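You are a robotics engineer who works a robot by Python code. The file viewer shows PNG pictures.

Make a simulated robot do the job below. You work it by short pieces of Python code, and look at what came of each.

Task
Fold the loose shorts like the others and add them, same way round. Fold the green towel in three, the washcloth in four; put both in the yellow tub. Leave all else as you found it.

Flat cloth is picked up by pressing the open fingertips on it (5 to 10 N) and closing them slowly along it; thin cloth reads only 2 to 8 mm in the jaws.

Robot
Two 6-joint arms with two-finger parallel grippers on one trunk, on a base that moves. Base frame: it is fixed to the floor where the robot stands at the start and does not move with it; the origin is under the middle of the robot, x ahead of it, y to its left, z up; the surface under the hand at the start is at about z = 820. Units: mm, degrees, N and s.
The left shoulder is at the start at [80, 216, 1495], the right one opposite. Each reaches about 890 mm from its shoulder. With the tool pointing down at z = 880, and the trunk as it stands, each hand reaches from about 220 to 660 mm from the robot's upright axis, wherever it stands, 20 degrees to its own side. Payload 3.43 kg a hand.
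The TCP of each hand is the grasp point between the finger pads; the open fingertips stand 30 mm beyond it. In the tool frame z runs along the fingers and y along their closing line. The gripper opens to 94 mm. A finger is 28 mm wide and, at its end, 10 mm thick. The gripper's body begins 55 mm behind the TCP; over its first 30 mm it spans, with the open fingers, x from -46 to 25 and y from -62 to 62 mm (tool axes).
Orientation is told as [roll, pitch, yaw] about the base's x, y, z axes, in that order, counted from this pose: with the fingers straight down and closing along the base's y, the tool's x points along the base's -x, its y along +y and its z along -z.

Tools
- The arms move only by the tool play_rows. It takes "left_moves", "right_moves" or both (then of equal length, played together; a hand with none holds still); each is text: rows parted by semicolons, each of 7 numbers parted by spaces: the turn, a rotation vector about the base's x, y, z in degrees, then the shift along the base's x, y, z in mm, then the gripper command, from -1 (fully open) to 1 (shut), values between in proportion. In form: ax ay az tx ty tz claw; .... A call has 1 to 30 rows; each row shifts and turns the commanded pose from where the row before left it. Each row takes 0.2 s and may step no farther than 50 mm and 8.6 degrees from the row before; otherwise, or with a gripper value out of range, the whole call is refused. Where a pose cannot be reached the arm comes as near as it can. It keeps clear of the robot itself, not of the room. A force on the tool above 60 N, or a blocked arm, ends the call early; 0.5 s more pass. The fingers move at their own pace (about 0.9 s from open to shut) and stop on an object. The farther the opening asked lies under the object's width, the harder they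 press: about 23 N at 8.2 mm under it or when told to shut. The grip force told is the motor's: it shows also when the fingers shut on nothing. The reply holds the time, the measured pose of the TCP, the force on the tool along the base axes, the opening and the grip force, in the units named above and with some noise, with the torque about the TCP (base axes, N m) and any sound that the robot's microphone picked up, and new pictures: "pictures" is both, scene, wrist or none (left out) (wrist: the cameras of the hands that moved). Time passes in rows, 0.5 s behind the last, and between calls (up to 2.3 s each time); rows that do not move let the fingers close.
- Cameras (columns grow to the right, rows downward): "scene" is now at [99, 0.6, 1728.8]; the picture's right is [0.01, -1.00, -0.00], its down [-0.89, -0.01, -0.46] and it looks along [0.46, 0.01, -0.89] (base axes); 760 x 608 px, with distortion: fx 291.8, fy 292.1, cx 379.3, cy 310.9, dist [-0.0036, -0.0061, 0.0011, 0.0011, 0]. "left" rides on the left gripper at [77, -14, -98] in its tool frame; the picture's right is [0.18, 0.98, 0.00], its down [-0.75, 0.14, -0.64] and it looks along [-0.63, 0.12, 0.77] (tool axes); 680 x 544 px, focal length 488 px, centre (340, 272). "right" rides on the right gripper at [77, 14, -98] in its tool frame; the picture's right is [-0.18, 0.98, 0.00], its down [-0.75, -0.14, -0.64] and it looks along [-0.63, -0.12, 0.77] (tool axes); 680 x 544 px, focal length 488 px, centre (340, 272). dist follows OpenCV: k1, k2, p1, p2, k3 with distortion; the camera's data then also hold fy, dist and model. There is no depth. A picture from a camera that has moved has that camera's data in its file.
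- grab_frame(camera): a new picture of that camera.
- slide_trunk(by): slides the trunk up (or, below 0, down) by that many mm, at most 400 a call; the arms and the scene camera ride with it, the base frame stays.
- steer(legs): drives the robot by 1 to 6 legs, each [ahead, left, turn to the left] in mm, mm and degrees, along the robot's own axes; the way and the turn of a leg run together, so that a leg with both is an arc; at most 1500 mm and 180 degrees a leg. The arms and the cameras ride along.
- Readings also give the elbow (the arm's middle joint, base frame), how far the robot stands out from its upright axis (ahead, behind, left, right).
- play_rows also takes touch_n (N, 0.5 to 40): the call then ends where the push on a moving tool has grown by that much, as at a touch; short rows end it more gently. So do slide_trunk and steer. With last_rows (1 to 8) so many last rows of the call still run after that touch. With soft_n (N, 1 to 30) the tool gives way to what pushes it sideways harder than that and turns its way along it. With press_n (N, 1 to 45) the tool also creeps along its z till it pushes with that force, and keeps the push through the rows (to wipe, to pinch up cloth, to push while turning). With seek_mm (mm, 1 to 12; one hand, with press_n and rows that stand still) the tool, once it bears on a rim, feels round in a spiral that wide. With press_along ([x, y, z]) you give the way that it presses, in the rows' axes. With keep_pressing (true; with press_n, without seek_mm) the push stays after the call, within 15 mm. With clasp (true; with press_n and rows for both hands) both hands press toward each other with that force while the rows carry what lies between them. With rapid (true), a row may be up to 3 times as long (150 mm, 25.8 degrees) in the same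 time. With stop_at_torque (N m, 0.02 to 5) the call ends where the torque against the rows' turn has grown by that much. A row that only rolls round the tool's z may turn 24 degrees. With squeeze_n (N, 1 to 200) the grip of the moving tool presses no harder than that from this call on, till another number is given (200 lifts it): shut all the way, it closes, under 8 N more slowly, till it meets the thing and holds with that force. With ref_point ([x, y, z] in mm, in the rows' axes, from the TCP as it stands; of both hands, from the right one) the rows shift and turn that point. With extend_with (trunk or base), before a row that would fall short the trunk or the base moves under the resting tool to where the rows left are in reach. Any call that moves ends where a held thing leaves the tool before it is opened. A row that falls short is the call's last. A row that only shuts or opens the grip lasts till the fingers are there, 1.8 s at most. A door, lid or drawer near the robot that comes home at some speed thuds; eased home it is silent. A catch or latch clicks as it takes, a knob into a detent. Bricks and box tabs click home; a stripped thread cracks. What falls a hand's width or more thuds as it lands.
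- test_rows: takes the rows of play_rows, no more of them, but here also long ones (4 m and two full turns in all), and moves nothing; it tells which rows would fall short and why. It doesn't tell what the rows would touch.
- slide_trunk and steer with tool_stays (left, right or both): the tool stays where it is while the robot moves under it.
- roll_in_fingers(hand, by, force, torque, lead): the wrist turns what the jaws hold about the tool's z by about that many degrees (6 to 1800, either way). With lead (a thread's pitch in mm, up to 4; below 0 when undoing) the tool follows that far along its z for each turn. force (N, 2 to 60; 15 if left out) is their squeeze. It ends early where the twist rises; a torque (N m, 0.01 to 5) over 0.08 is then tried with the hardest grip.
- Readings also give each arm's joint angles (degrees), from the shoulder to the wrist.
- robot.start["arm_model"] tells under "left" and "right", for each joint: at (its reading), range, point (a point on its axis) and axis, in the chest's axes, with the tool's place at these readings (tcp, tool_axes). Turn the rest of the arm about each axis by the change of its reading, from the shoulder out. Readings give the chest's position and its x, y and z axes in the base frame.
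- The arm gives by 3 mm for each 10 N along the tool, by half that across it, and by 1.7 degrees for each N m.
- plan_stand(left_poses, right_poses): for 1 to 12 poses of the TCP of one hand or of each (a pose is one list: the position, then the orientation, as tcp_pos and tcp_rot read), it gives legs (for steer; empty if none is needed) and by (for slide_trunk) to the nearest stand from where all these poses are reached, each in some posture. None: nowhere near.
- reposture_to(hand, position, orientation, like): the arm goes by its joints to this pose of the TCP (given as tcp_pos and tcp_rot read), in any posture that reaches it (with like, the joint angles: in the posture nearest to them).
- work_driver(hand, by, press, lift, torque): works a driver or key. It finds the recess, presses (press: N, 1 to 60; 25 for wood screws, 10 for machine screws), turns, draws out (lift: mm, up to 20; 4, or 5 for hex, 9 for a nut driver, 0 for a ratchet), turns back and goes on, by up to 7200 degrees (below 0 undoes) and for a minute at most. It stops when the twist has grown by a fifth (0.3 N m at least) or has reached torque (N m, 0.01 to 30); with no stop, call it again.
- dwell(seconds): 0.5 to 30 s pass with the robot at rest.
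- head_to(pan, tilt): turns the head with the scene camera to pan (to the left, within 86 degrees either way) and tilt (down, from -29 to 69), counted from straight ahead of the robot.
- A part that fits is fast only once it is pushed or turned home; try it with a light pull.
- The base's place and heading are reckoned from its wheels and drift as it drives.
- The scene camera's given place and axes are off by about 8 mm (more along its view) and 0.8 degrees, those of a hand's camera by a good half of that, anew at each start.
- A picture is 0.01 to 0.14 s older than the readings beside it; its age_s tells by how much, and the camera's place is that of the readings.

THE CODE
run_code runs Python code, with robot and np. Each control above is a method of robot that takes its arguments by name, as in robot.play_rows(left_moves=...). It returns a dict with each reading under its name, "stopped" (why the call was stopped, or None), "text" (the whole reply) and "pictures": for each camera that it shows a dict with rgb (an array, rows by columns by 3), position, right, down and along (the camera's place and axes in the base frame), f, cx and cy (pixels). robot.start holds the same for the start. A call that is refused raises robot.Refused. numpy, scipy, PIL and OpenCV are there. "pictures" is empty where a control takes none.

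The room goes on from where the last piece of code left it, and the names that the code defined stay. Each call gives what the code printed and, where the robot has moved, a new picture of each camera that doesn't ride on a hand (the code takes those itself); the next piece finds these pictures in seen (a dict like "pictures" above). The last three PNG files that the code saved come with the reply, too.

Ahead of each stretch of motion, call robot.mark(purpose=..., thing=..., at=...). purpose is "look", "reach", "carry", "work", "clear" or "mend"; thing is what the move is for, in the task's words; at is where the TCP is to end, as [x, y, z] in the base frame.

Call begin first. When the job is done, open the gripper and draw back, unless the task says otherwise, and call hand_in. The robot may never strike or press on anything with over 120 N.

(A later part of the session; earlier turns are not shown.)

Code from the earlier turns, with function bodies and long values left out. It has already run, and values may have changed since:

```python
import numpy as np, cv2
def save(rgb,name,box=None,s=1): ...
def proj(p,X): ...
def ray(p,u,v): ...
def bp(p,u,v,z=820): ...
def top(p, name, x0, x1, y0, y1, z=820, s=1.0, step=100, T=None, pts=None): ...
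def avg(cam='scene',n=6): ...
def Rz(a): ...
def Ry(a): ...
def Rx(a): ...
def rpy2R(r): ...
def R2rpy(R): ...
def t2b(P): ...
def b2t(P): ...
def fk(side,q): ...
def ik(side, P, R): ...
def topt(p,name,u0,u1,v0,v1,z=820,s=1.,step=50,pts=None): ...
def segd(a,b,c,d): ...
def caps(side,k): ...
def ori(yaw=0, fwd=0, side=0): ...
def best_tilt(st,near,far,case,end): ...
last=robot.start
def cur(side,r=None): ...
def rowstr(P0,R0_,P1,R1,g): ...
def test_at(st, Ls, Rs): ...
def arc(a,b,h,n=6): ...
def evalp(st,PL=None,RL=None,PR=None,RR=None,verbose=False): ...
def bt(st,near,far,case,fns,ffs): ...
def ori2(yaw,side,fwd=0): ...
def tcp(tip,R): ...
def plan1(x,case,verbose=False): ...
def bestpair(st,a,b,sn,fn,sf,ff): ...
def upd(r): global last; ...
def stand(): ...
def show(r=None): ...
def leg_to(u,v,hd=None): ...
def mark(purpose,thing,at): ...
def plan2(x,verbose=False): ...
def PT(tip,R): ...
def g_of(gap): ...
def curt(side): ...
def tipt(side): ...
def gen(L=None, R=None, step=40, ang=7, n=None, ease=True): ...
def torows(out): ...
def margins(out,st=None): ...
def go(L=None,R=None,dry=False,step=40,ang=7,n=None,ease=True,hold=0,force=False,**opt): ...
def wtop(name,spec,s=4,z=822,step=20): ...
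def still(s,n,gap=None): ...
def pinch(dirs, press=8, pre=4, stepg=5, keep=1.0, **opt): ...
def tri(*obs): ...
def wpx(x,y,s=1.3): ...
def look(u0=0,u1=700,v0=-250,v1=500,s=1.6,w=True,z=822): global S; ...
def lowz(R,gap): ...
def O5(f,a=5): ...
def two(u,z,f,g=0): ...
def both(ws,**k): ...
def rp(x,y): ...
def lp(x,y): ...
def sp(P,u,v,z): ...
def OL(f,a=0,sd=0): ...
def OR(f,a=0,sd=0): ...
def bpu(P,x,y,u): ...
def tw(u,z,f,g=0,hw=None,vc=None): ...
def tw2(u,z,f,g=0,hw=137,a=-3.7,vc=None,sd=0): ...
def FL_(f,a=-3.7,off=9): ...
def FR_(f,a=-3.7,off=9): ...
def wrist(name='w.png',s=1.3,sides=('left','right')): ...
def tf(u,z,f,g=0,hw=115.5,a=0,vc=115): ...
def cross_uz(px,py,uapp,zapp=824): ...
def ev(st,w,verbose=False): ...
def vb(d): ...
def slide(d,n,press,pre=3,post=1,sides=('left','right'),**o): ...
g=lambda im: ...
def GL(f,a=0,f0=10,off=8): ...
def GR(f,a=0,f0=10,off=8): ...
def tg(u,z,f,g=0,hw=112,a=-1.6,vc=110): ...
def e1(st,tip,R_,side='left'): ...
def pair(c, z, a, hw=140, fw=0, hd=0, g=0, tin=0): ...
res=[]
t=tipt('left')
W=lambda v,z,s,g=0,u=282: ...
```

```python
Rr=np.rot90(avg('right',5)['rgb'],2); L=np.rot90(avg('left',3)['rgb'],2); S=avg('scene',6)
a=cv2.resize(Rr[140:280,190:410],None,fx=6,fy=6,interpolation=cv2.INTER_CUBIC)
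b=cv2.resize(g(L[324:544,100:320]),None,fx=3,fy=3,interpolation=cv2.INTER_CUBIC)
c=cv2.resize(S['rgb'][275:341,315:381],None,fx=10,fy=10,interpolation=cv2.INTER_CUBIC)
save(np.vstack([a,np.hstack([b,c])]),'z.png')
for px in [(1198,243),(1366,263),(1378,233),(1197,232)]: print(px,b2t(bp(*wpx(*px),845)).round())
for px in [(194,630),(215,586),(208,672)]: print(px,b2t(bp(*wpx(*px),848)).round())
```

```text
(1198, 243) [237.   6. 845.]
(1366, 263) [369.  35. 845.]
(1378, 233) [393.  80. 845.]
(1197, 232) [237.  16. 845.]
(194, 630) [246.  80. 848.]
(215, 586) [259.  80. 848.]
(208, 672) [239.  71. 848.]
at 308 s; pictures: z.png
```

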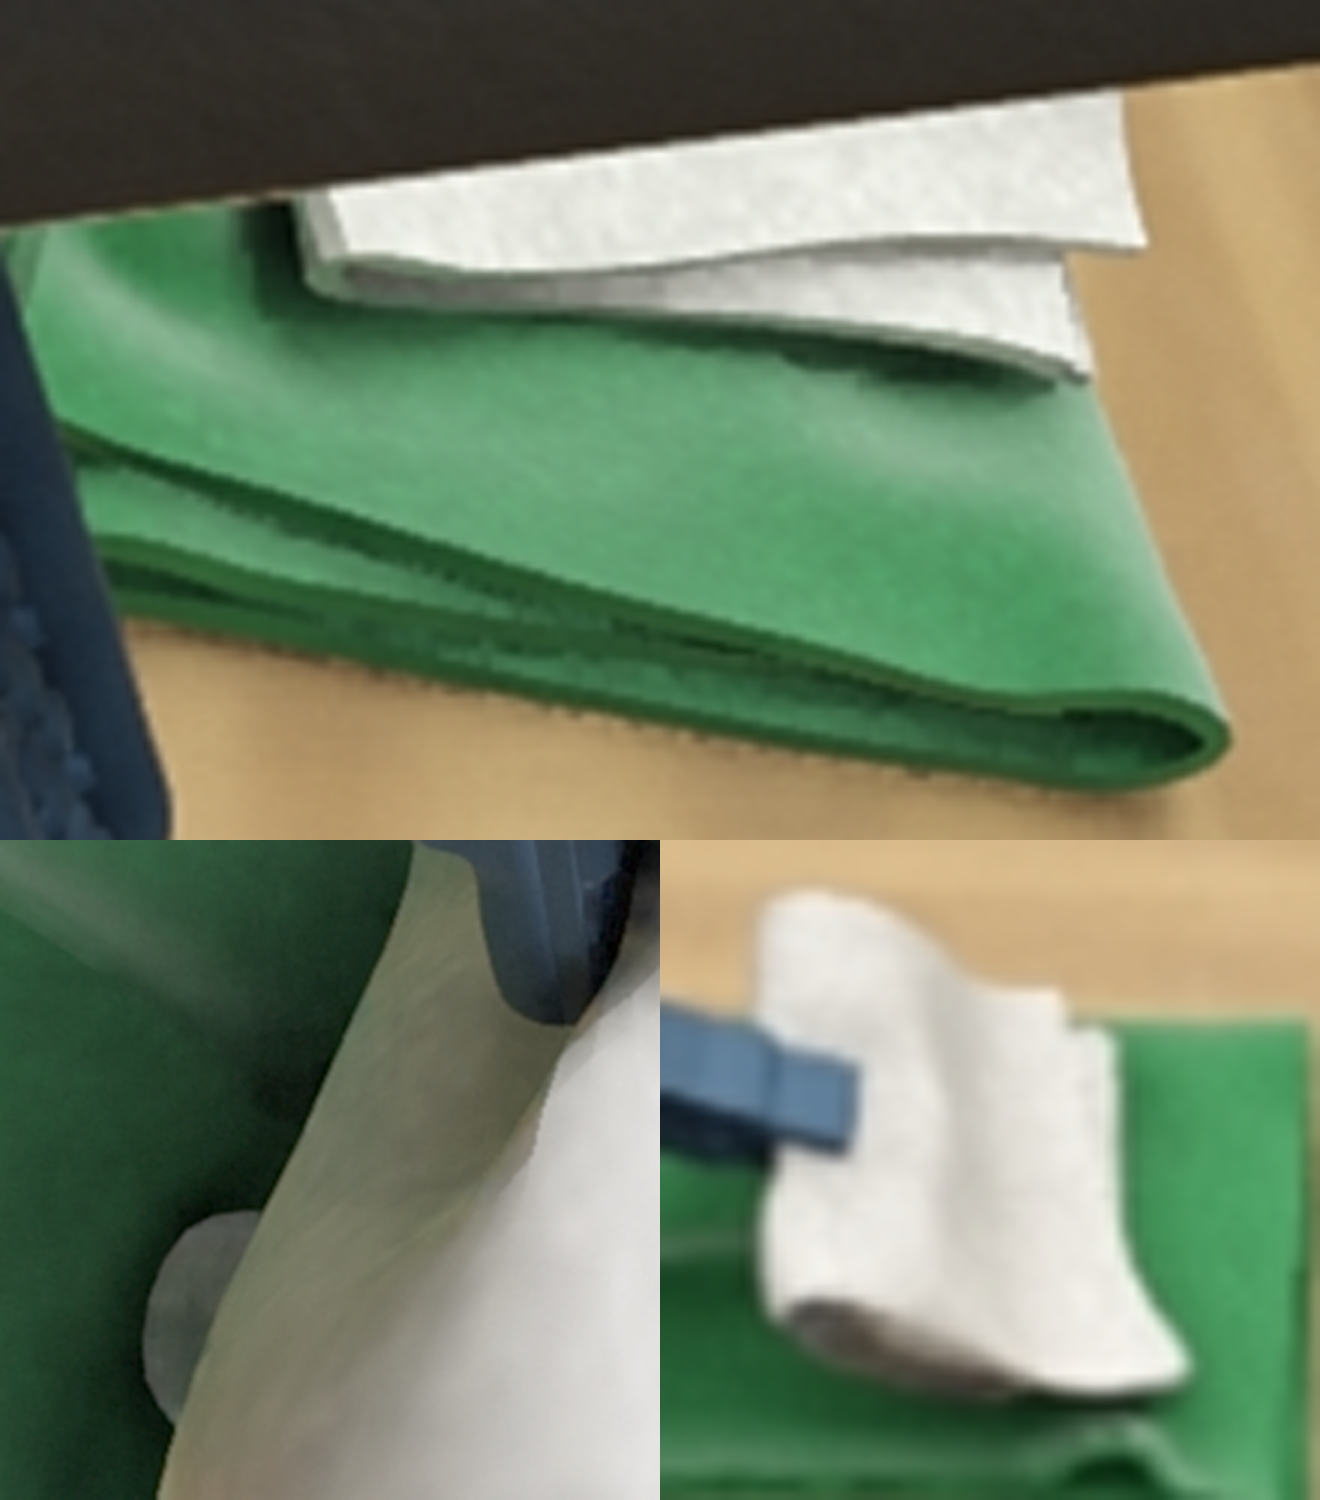

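```python
r=go(L=[W(122,942,-60,u=281),W(146,944,-60,u=280),W(162,932,-60,u=279)],step=14)
look(100,520,-150,320,2,w=True,z=842)
Rr=np.rot90(avg('right',5)['rgb'],2); S=avg('scene',6)
save(np.vstack([cv2.resize(Rr[140:280,190:410],None,fx=6,fy=6,interpolation=cv2.INTER_CUBIC),cv2.resize(S['rgb'][275:345,270:380],None,fx=12,fy=12,interpolation=cv2.INTER_CUBIC)]),'z.png')
```

```text
rows 6 margins [13, 12, 10, 9, 7, 7, 7]
t 309.1 stop None stand [-2.3050e+02 -3.8200e+01  1.0000e-01  1.4397e+03]
left tcp [279.5 187.9 946.9] tip [279.3 162.  931.8] z [-0.01 -0.86 -0.5 ] y [-0.    0.5  -0.86] F [-0.9, -3.2, -0.8] gap 9.2 grip 16.6
right tcp [ 188.6 -233.5 1001.3] tip [ 202.6 -233.5  974.8] z [ 0.47 -0.   -0.88] y [-0.88 -0.   -0.47] F [-0.4, 1.0, 0.3] gap 56.3 grip 0.1
left joints allow a turn about the tool's z of: [150.0, -180.0]
at 309 s; pictures: scene, w.png, a.png, z.png
```

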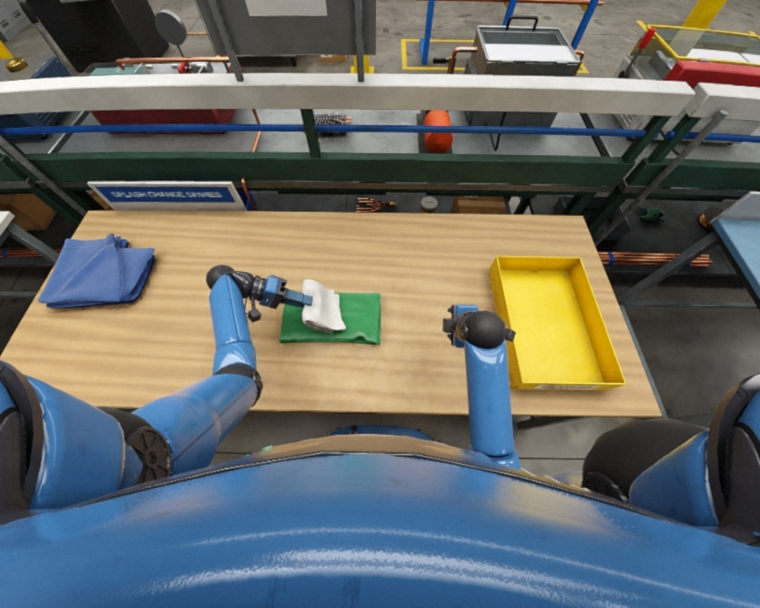

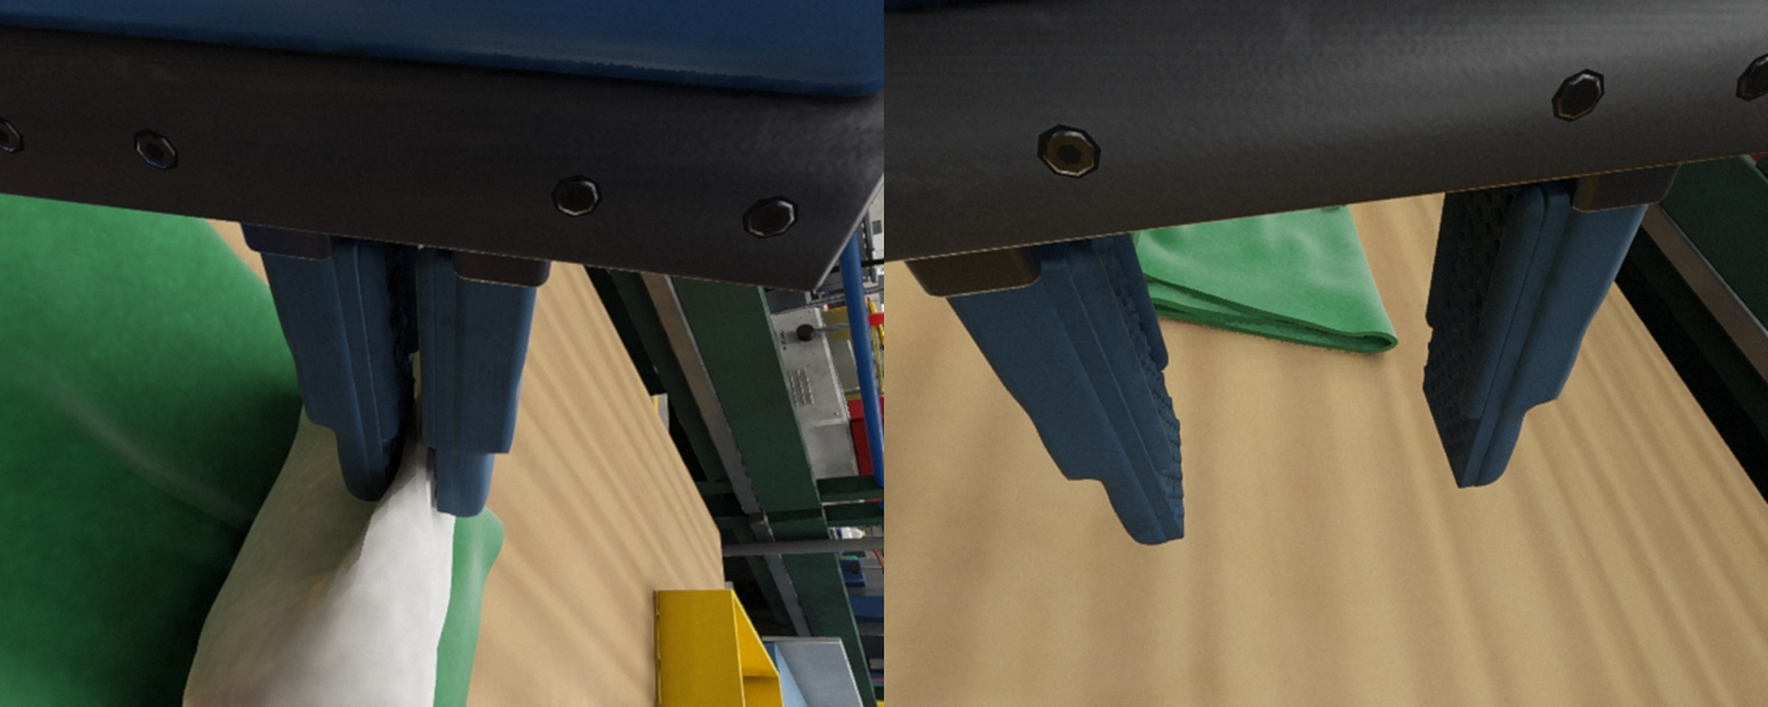

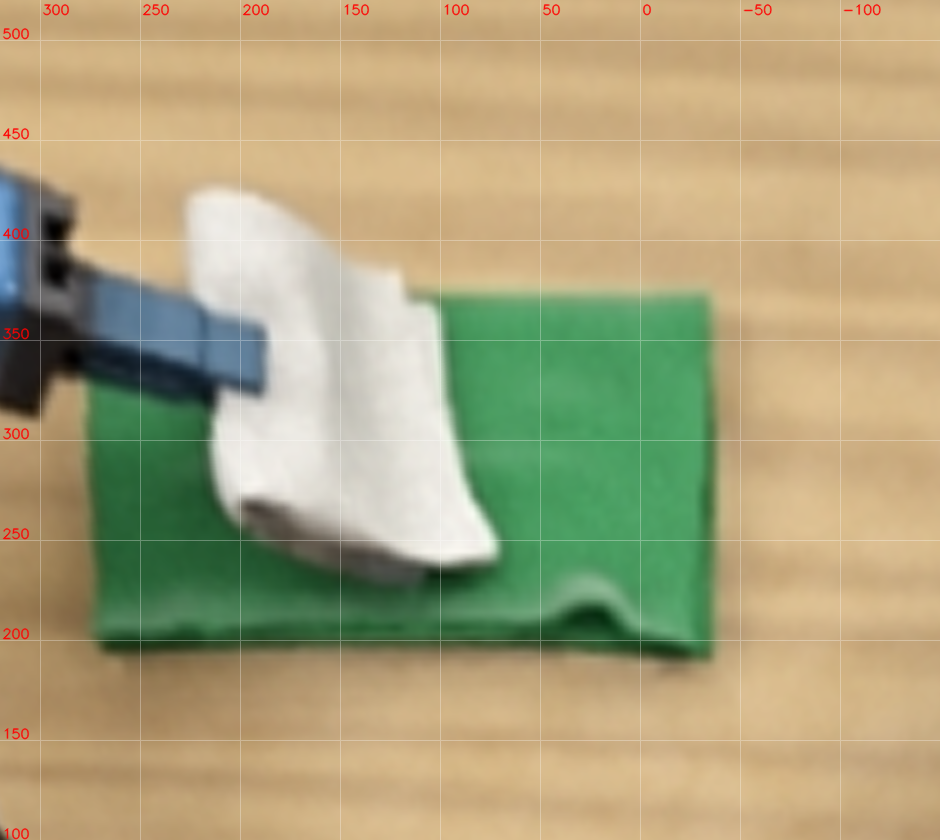

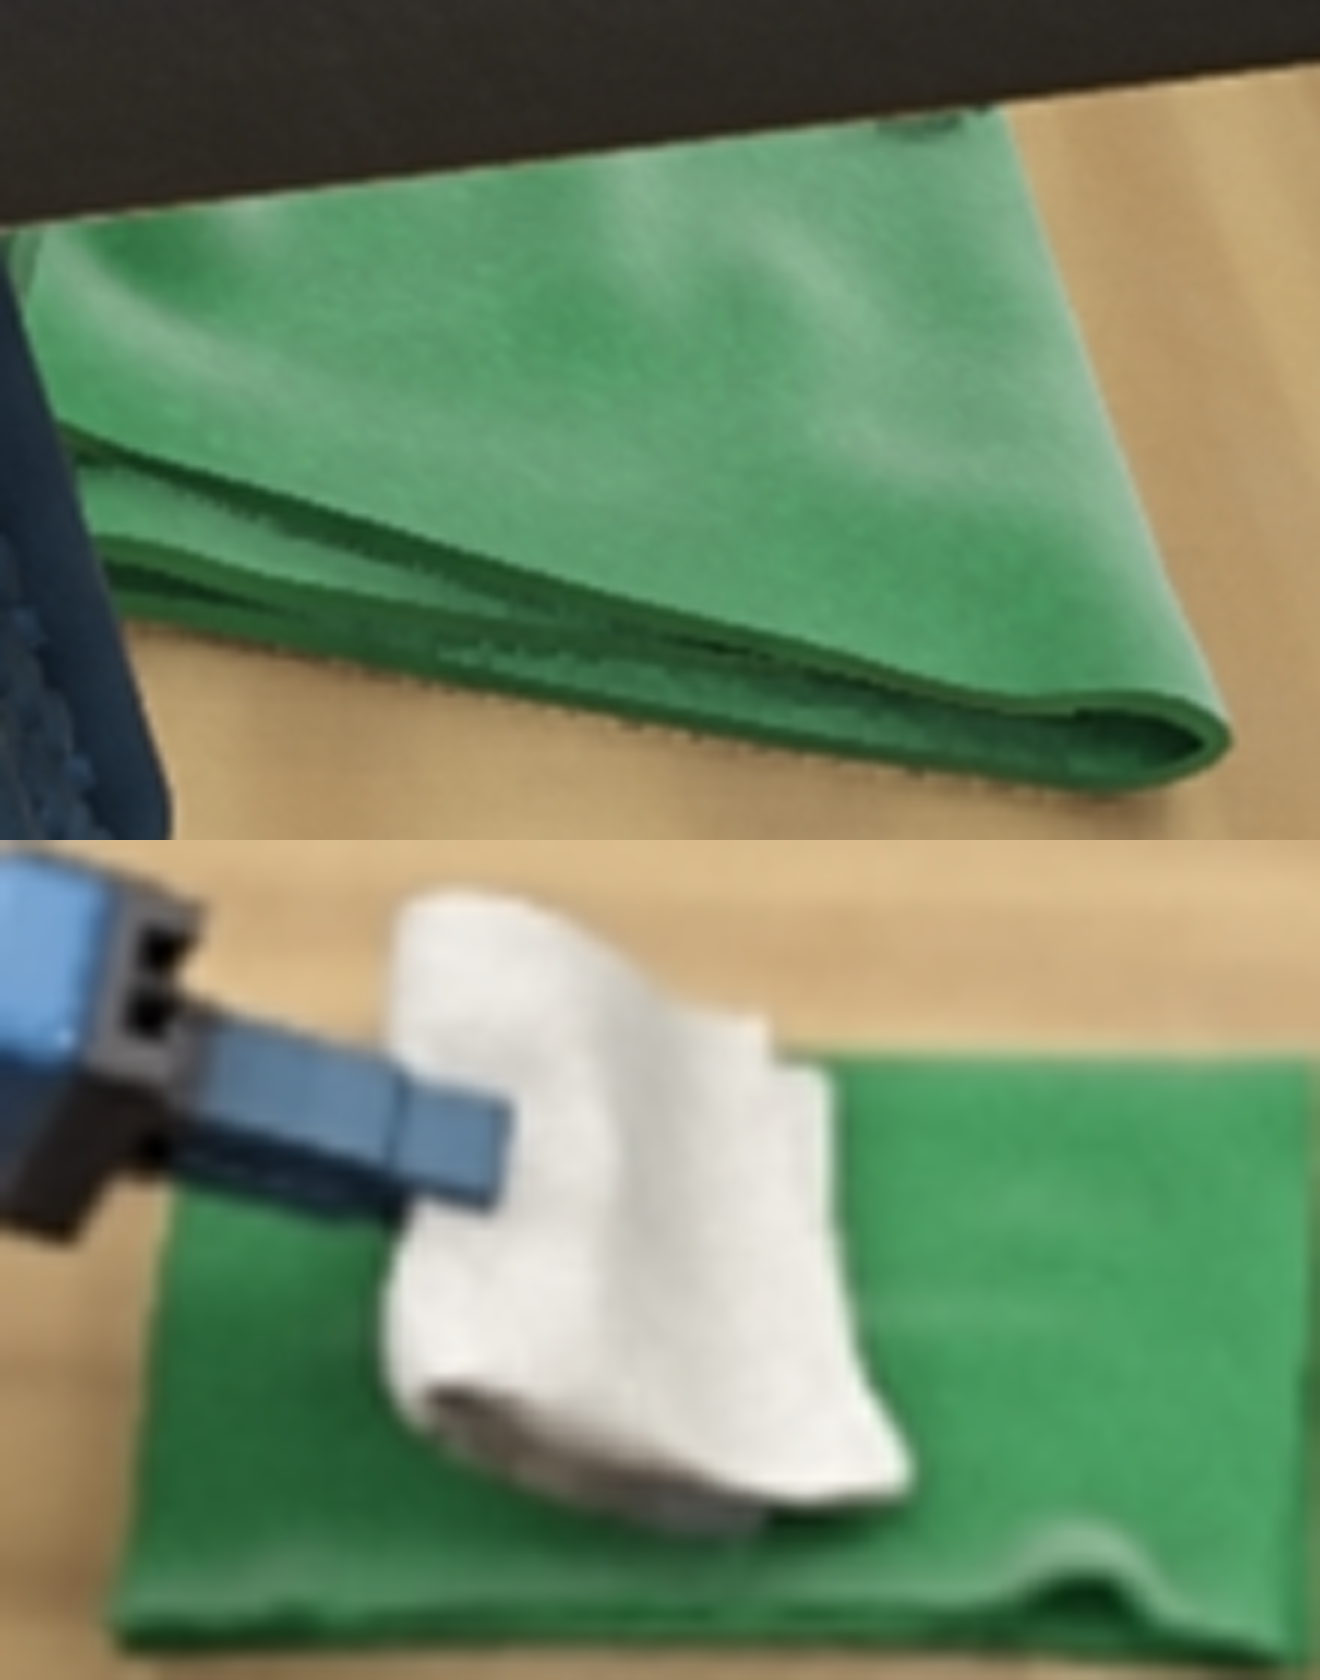

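```python
mark('carry','washcloth',[278,238,882])
r=go(L=[W(186,906,-60,u=279),W(205,881,-58,u=278),W(213,867,-57,u=278)],step=14)
look(100,520,-150,320,2,w=True,z=852)
```

```text
rows 7 margins [7, 7, 8, 9, 10, 11, 12, 11]
t 310.9 stop None stand [-2.3040e+02 -3.8200e+01  1.0000e-01  1.4397e+03]
left tcp [277.8 237.9 883.2] tip [278.  212.7 866.9] z [ 0.01 -0.84 -0.54] y [ 0.    0.54 -0.84] F [-1.7, -2.5, 1.6] gap 9.2 grip 16.4
right tcp [ 188.6 -233.5 1001.2] tip [ 202.6 -233.5  974.7] z [ 0.47 -0.   -0.88] y [-0.88 -0.   -0.47] F [-0.4, 1.0, 0.3] gap 56.3 grip 0.0
left joints allow a turn about the tool's z of: [140.0, -200.0]
at 311 s; pictures: scene, w.png, a.png
```

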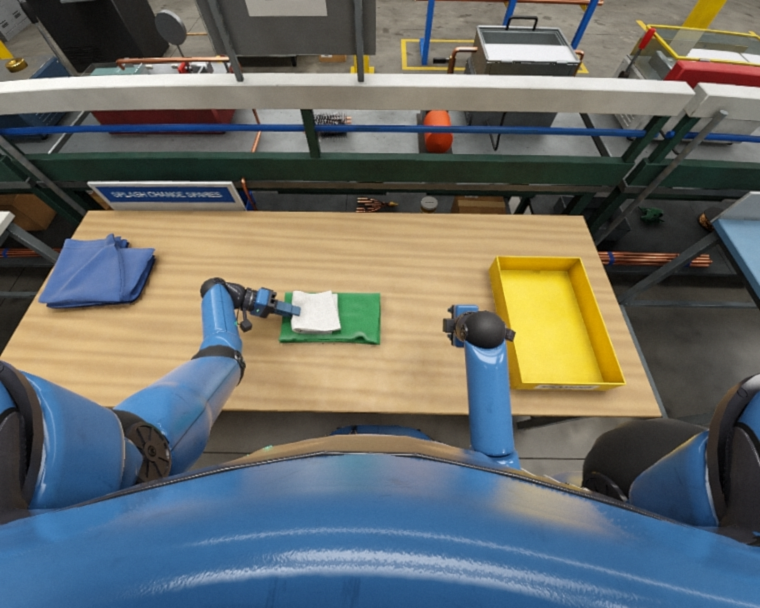

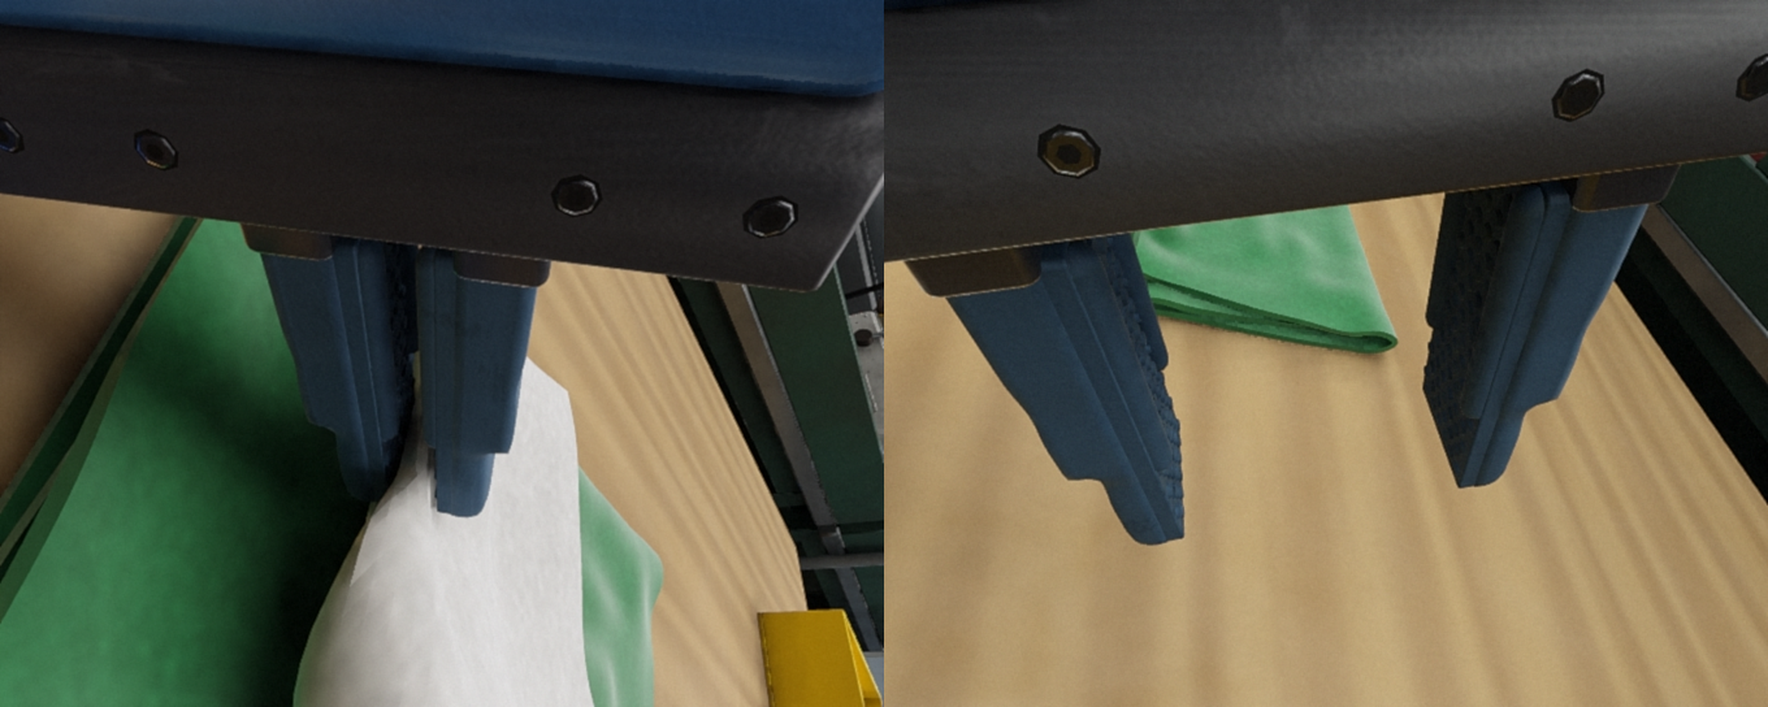

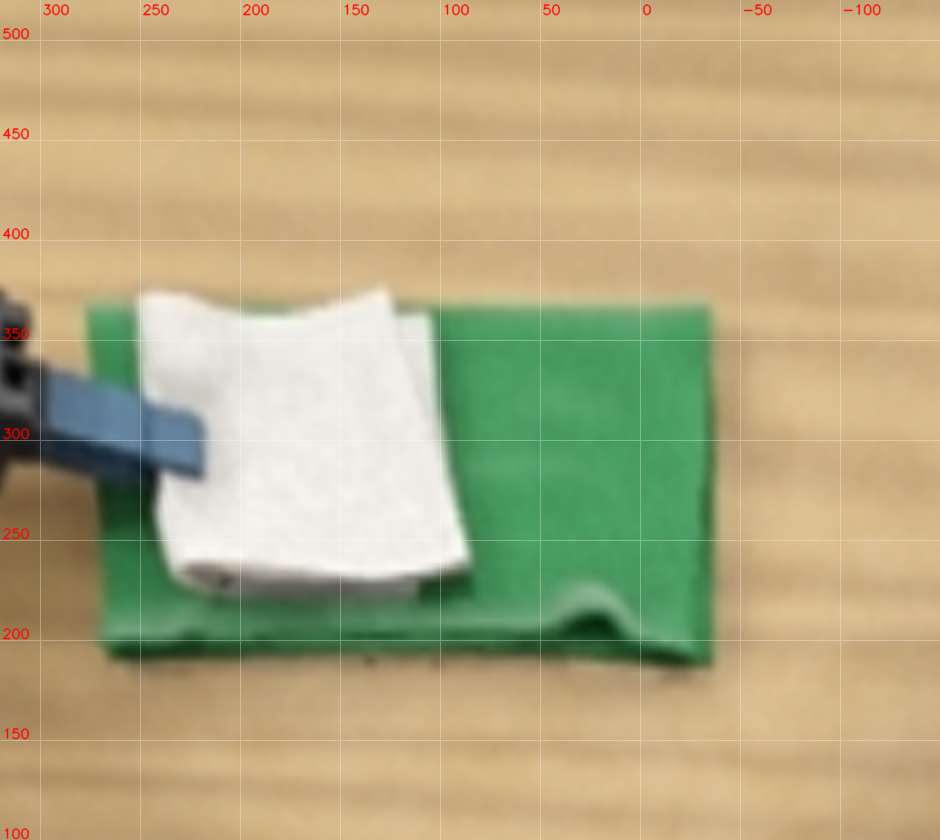

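```python
mark('clear','washcloth',[280,290,925])
r=go(L=[W(213,866,-60,g=14,u=278),W(211,871,-60,g=28,u=278),W(228,876,-60,g=32,u=278),W(250,882,-58,g=36,u=278)],n=7,ease=False)
r=go(L=[W(266,905,-45,g=46,u=280)],step=15)
look(100,520,-150,320,2,w=True,z=852)
```

```text
rows 7 margins [11, 8, 6, 8, 7, 7, 7, 7]
t 313.0 stop None stand [-2.3050e+02 -3.8200e+01  1.0000e-01  1.4397e+03]
left tcp [277.9 275.9 898.9] tip [278.  250.4 883.1] z [ 0.   -0.85 -0.53] y [-0.    0.53 -0.85] F [-1.7, -2.9, -0.1] gap 35.9 grip 0.1
right tcp [ 188.4 -233.6 1001.3] tip [ 202.4 -233.6  974.8] z [ 0.47 -0.   -0.88] y [-0.88 -0.   -0.47] F [-0.6, 0.9, 0.2] gap 56.3 grip 0.2
left joints allow a turn about the tool's z of: [130.0, -200.0]
rows 3 margins [7, 9, 8, 6]
t 314.1 stop None stand [-2.3050e+02 -3.8200e+01  1.0000e-01  1.4397e+03]
left tcp [279.6 286.6 925.1] tip [279.5 265.5 903.8] z [-0.   -0.7  -0.71] y [-0.    0.71 -0.7 ] F [-1.2, -1.9, -2.2] gap 46.0 grip 0.1
right tcp [ 188.5 -233.6 1001.3] tip [ 202.6 -233.7  974.8] z [ 0.47 -0.   -0.88] y [-0.88 -0.   -0.47] F [-0.4, 0.9, 0.5] gap 56.3 grip 0.1
left joints allow a turn about the tool's z of: [140.0, -190.0]
at 314 s; pictures: scene, w.png, a.png
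```

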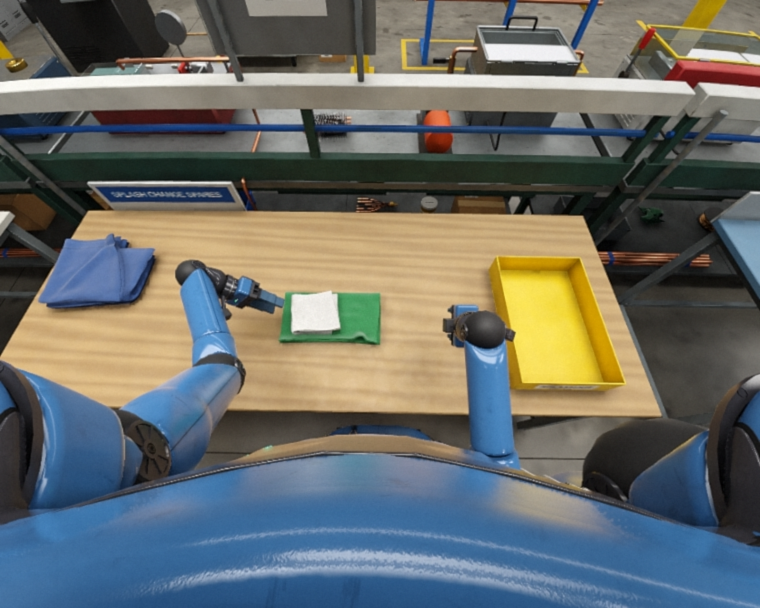

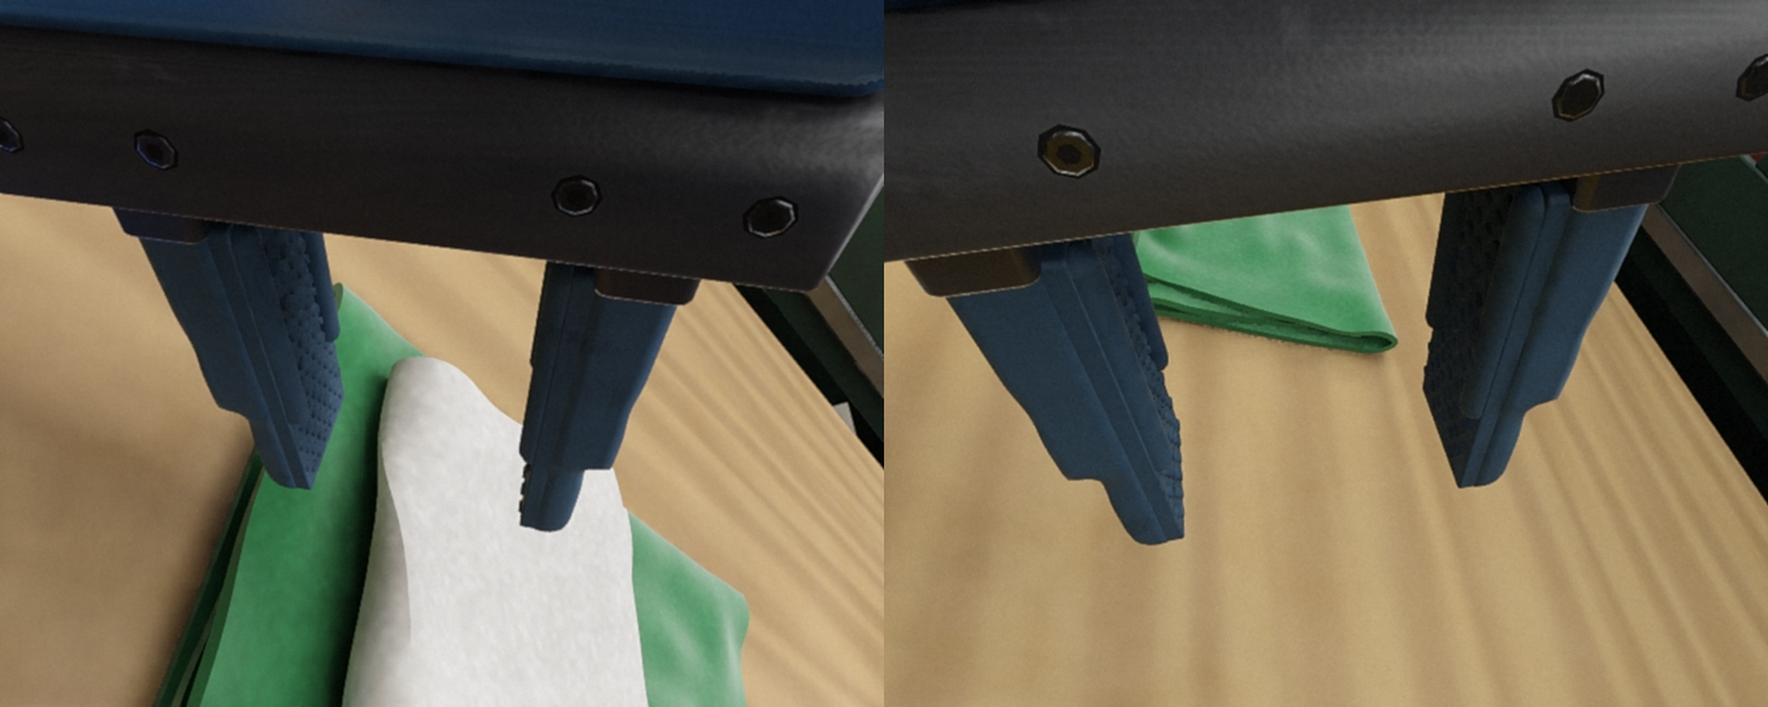

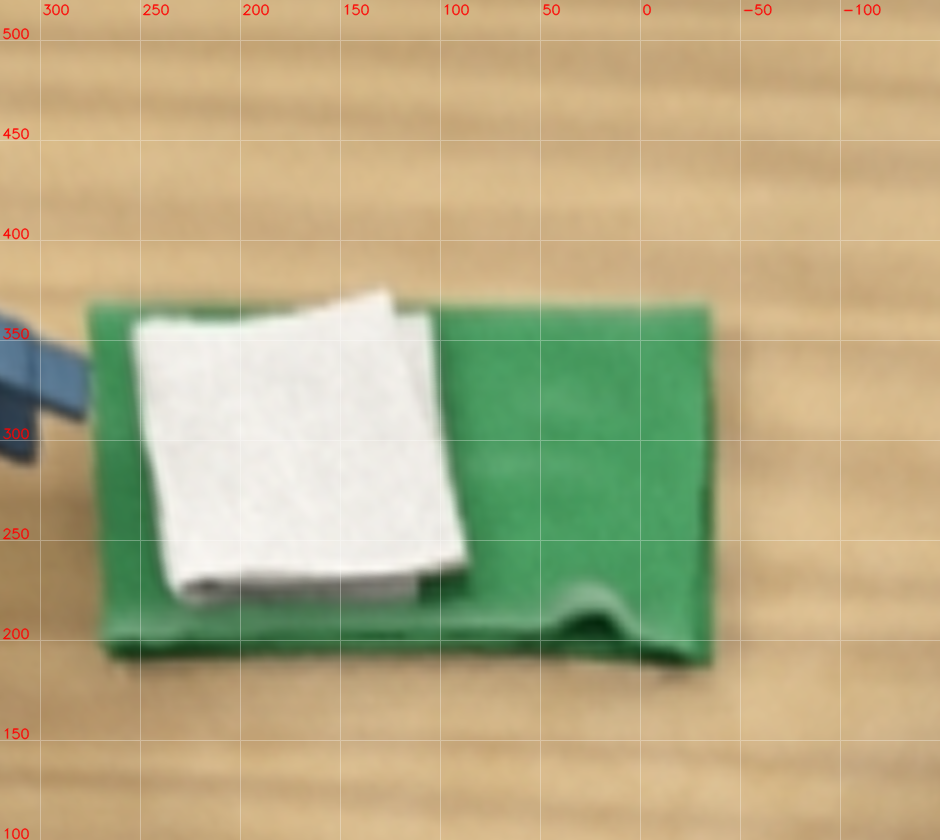

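```python
mark('reach','green towel',[280,124,915])
r=go(L=[(np.array([280,272,915.]),ori2(-45,-20),52),(np.array([280,266,886.]),OL(0),56)],
     R=[(np.array([250,-100,935.]),OR(12),56),(np.array([280,-17,886.]),OR(0),56)],step=22,ang=8.3)
look(100,520,-150,320,2,w=True,z=842)
wtop('t.png',dict(left=(280,240,105),right=(280,5,105)),z=838)
```

```text
rows 15 margins [7, 6, 5, 5, 4, 4, 5, 5, 6, 6, 7, 8, 9, 11, 12, 14]
t 317.6 stop None stand [-2.3050e+02 -3.8200e+01  1.0000e-01  1.4397e+03]
left tcp [281.  265.6 915.9] tip [280.9 265.8 885.9] z [-0.  0. -1.] y [ 1.   -0.01 -0.  ] F [-0.9, -1.9, 0.0] gap 54.6 grip 0.1
right tcp [280.4 -16.8 916.5] tip [280.3 -16.9 886.5] z [-0. -0. -1.] y [-1.  0.  0.] F [0.2, 0.9, 0.5] gap 56.3 grip 0.0
left joints allow a turn about the tool's z of: [70.0, -270.0]
right joints allow a turn about the tool's z of: [230.0, -110.0]
at 318 s; pictures: scene, w.png, a.png, t.png
```

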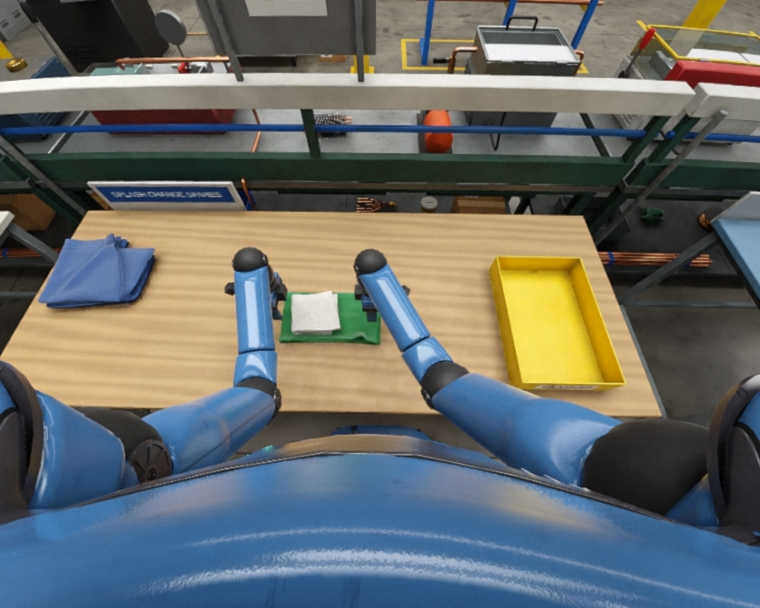

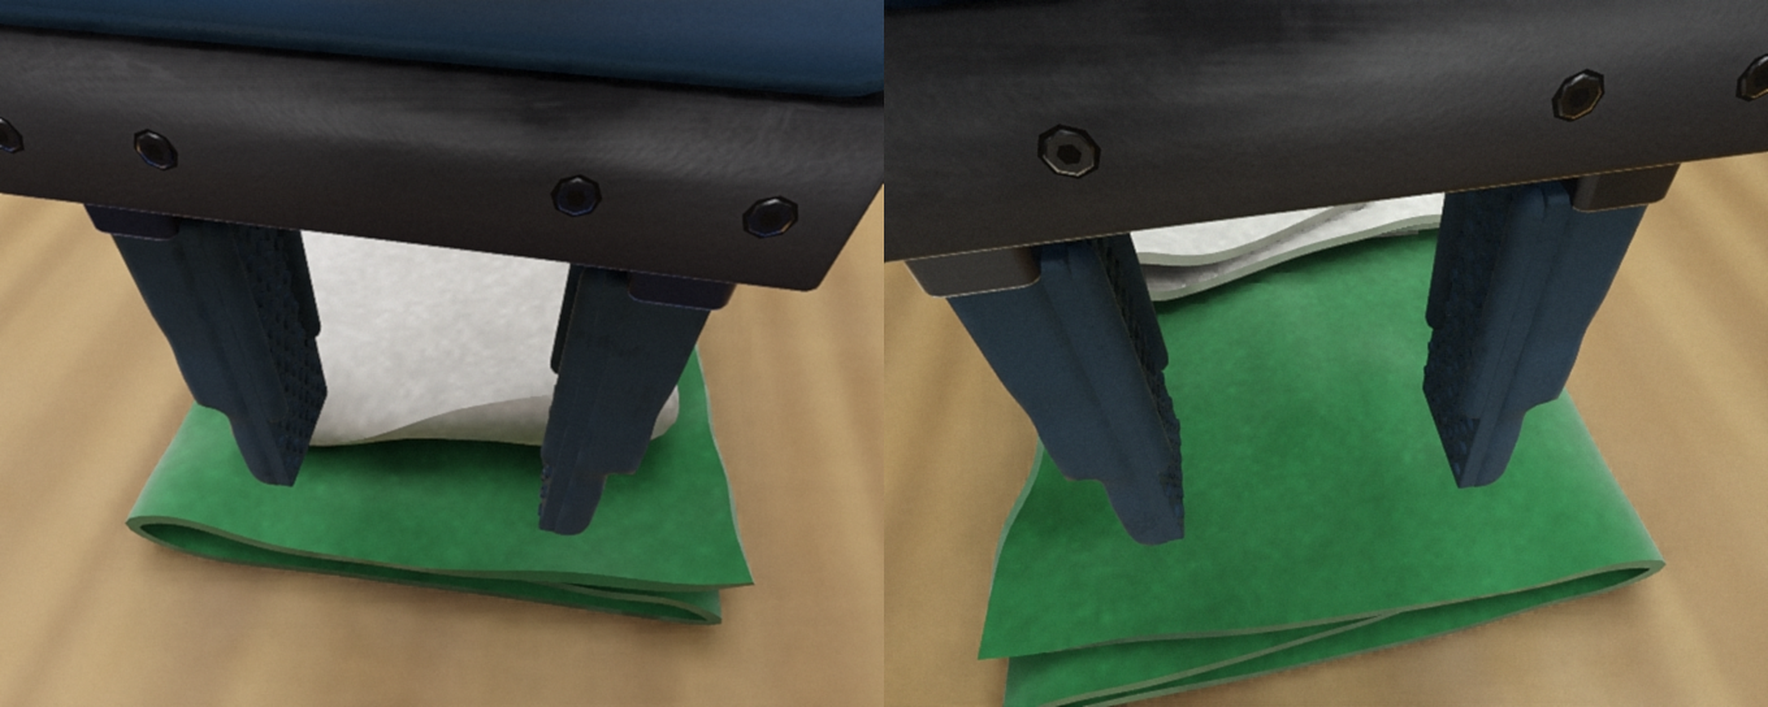

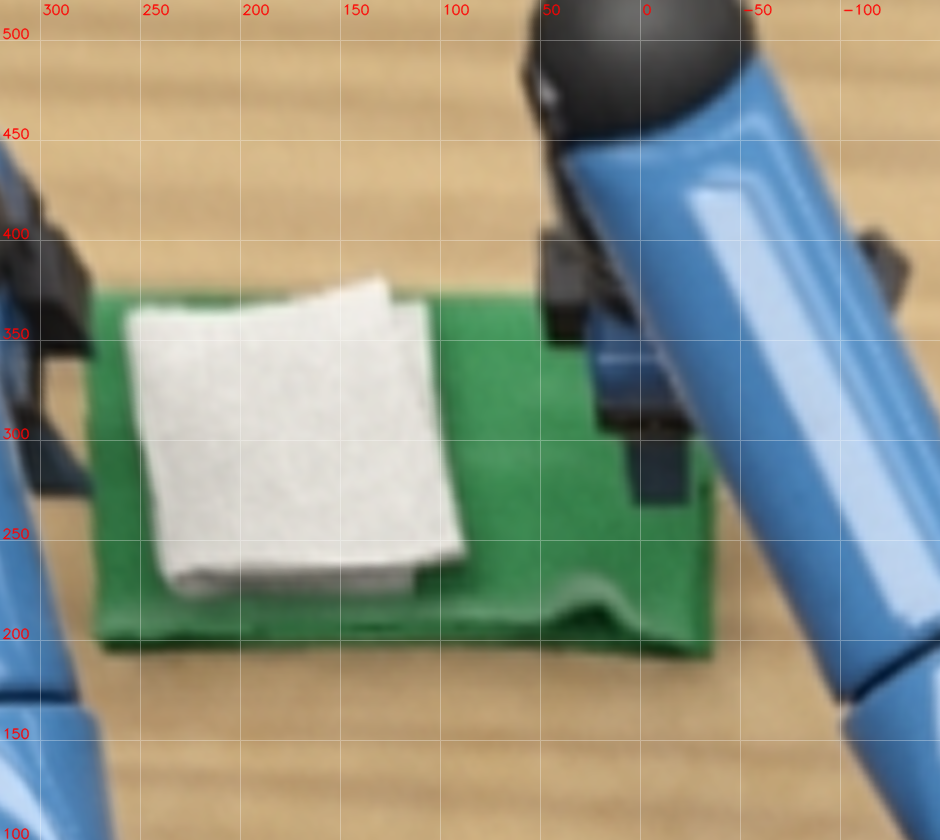

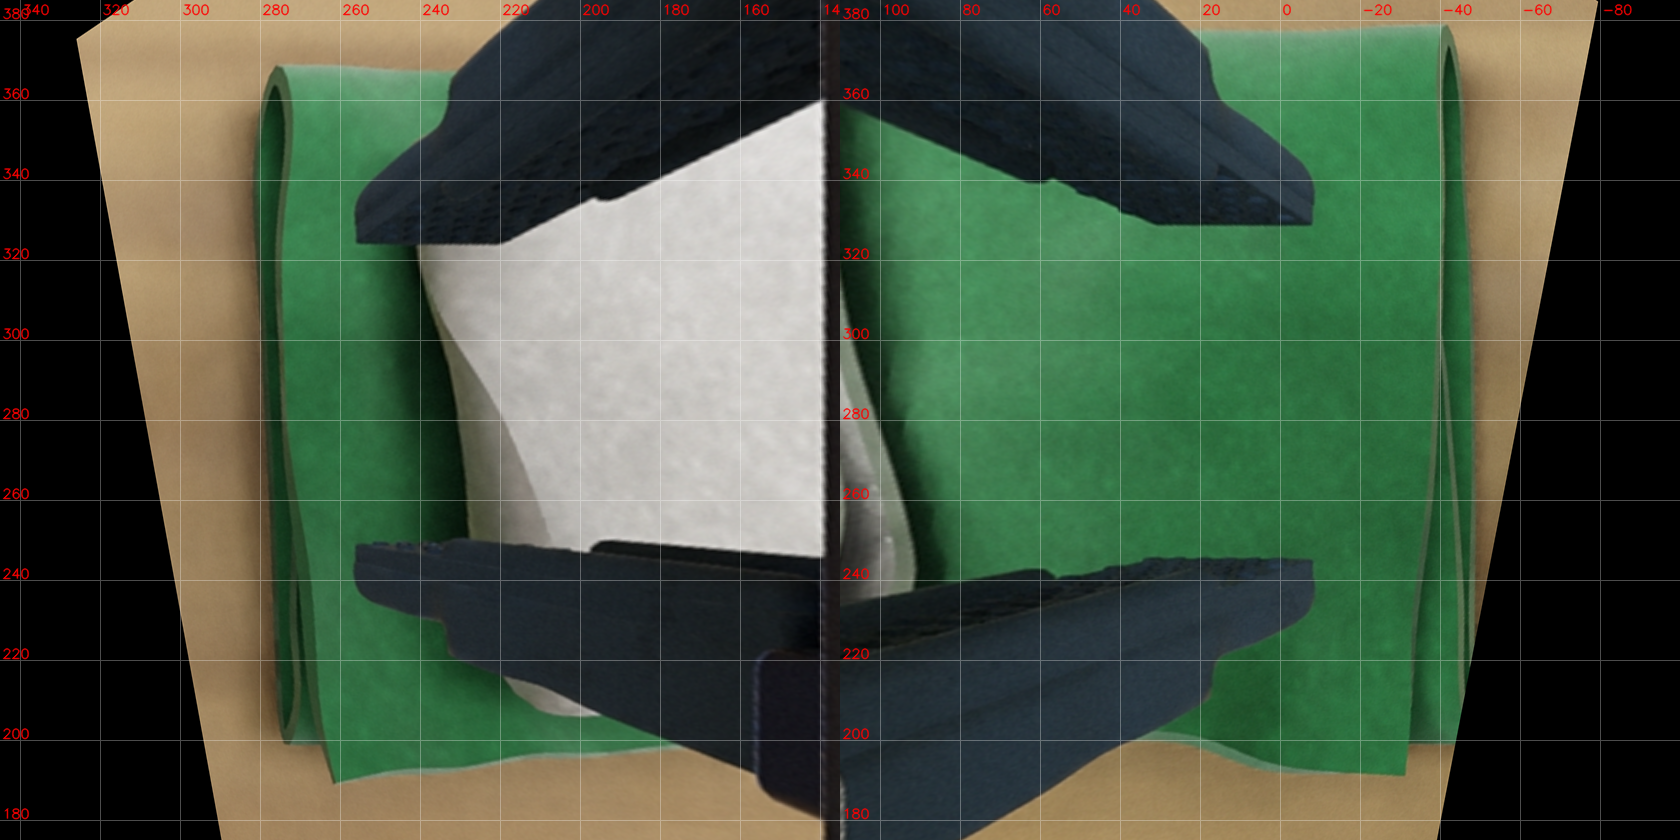

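```python
mark('reach','green towel',[285,122,868])
r=go(L=[(np.array([285,267,837.]),OL(0),58)],R=[(np.array([285,-22,837.]),OR(0),58)],step=16)
mark('work','green towel',[285,122,861])
r=pinch(dict(left=0,right=0),press=9,pre=3,press_along=[0,0,-1])
look(100,520,-150,320,2,w=True,z=842)
```

```text
rows 4 margins [14, 16, 18, 21, 21]
t 318.9 stop None stand [-2.3050e+02 -3.8200e+01  1.0000e-01  1.4397e+03]
left tcp [284.  267.1 867.3] tip [284.1 266.9 837.3] z [ 0.   -0.01 -1.  ] y [ 1.   -0.01  0.  ] F [1.1, -2.1, 0.7] gap 57.5 grip 0.2
right tcp [284.9 -22.2 866.9] tip [284.9 -22.1 836.9] z [ 0.  0. -1.] y [-1. -0. -0.] F [-1.0, 0.8, 0.8] gap 56.3 grip 0.0
left joints allow a turn about the tool's z of: [70.0, -270.0]
right joints allow a turn about the tool's z of: [230.0, -110.0]
t 322.8 stop None stand [-2.3050e+02 -3.8200e+01  1.0000e-01  1.4397e+03]
left tcp [284.  266.4 859.3] tip [284.  266.4 829.3] z [ 0. -0. -1.] y [ 1. -0.  0.] F [-1.3, -0.7, 8.0] gap 13.2 grip 23.0
right tcp [283.5 -22.2 860.5] tip [283.7 -21.9 830.5] z [ 0.01  0.01 -1.  ] y [-1.   -0.   -0.01] F [-0.4, 1.0, 8.7] gap 16.8 grip 22.7
left joints allow a turn about the tool's z of: [70.0, -270.0]
right joints allow a turn about the tool's z of: [230.0, -110.0]
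at 324 s; pictures: scene, w.png, a.png
```

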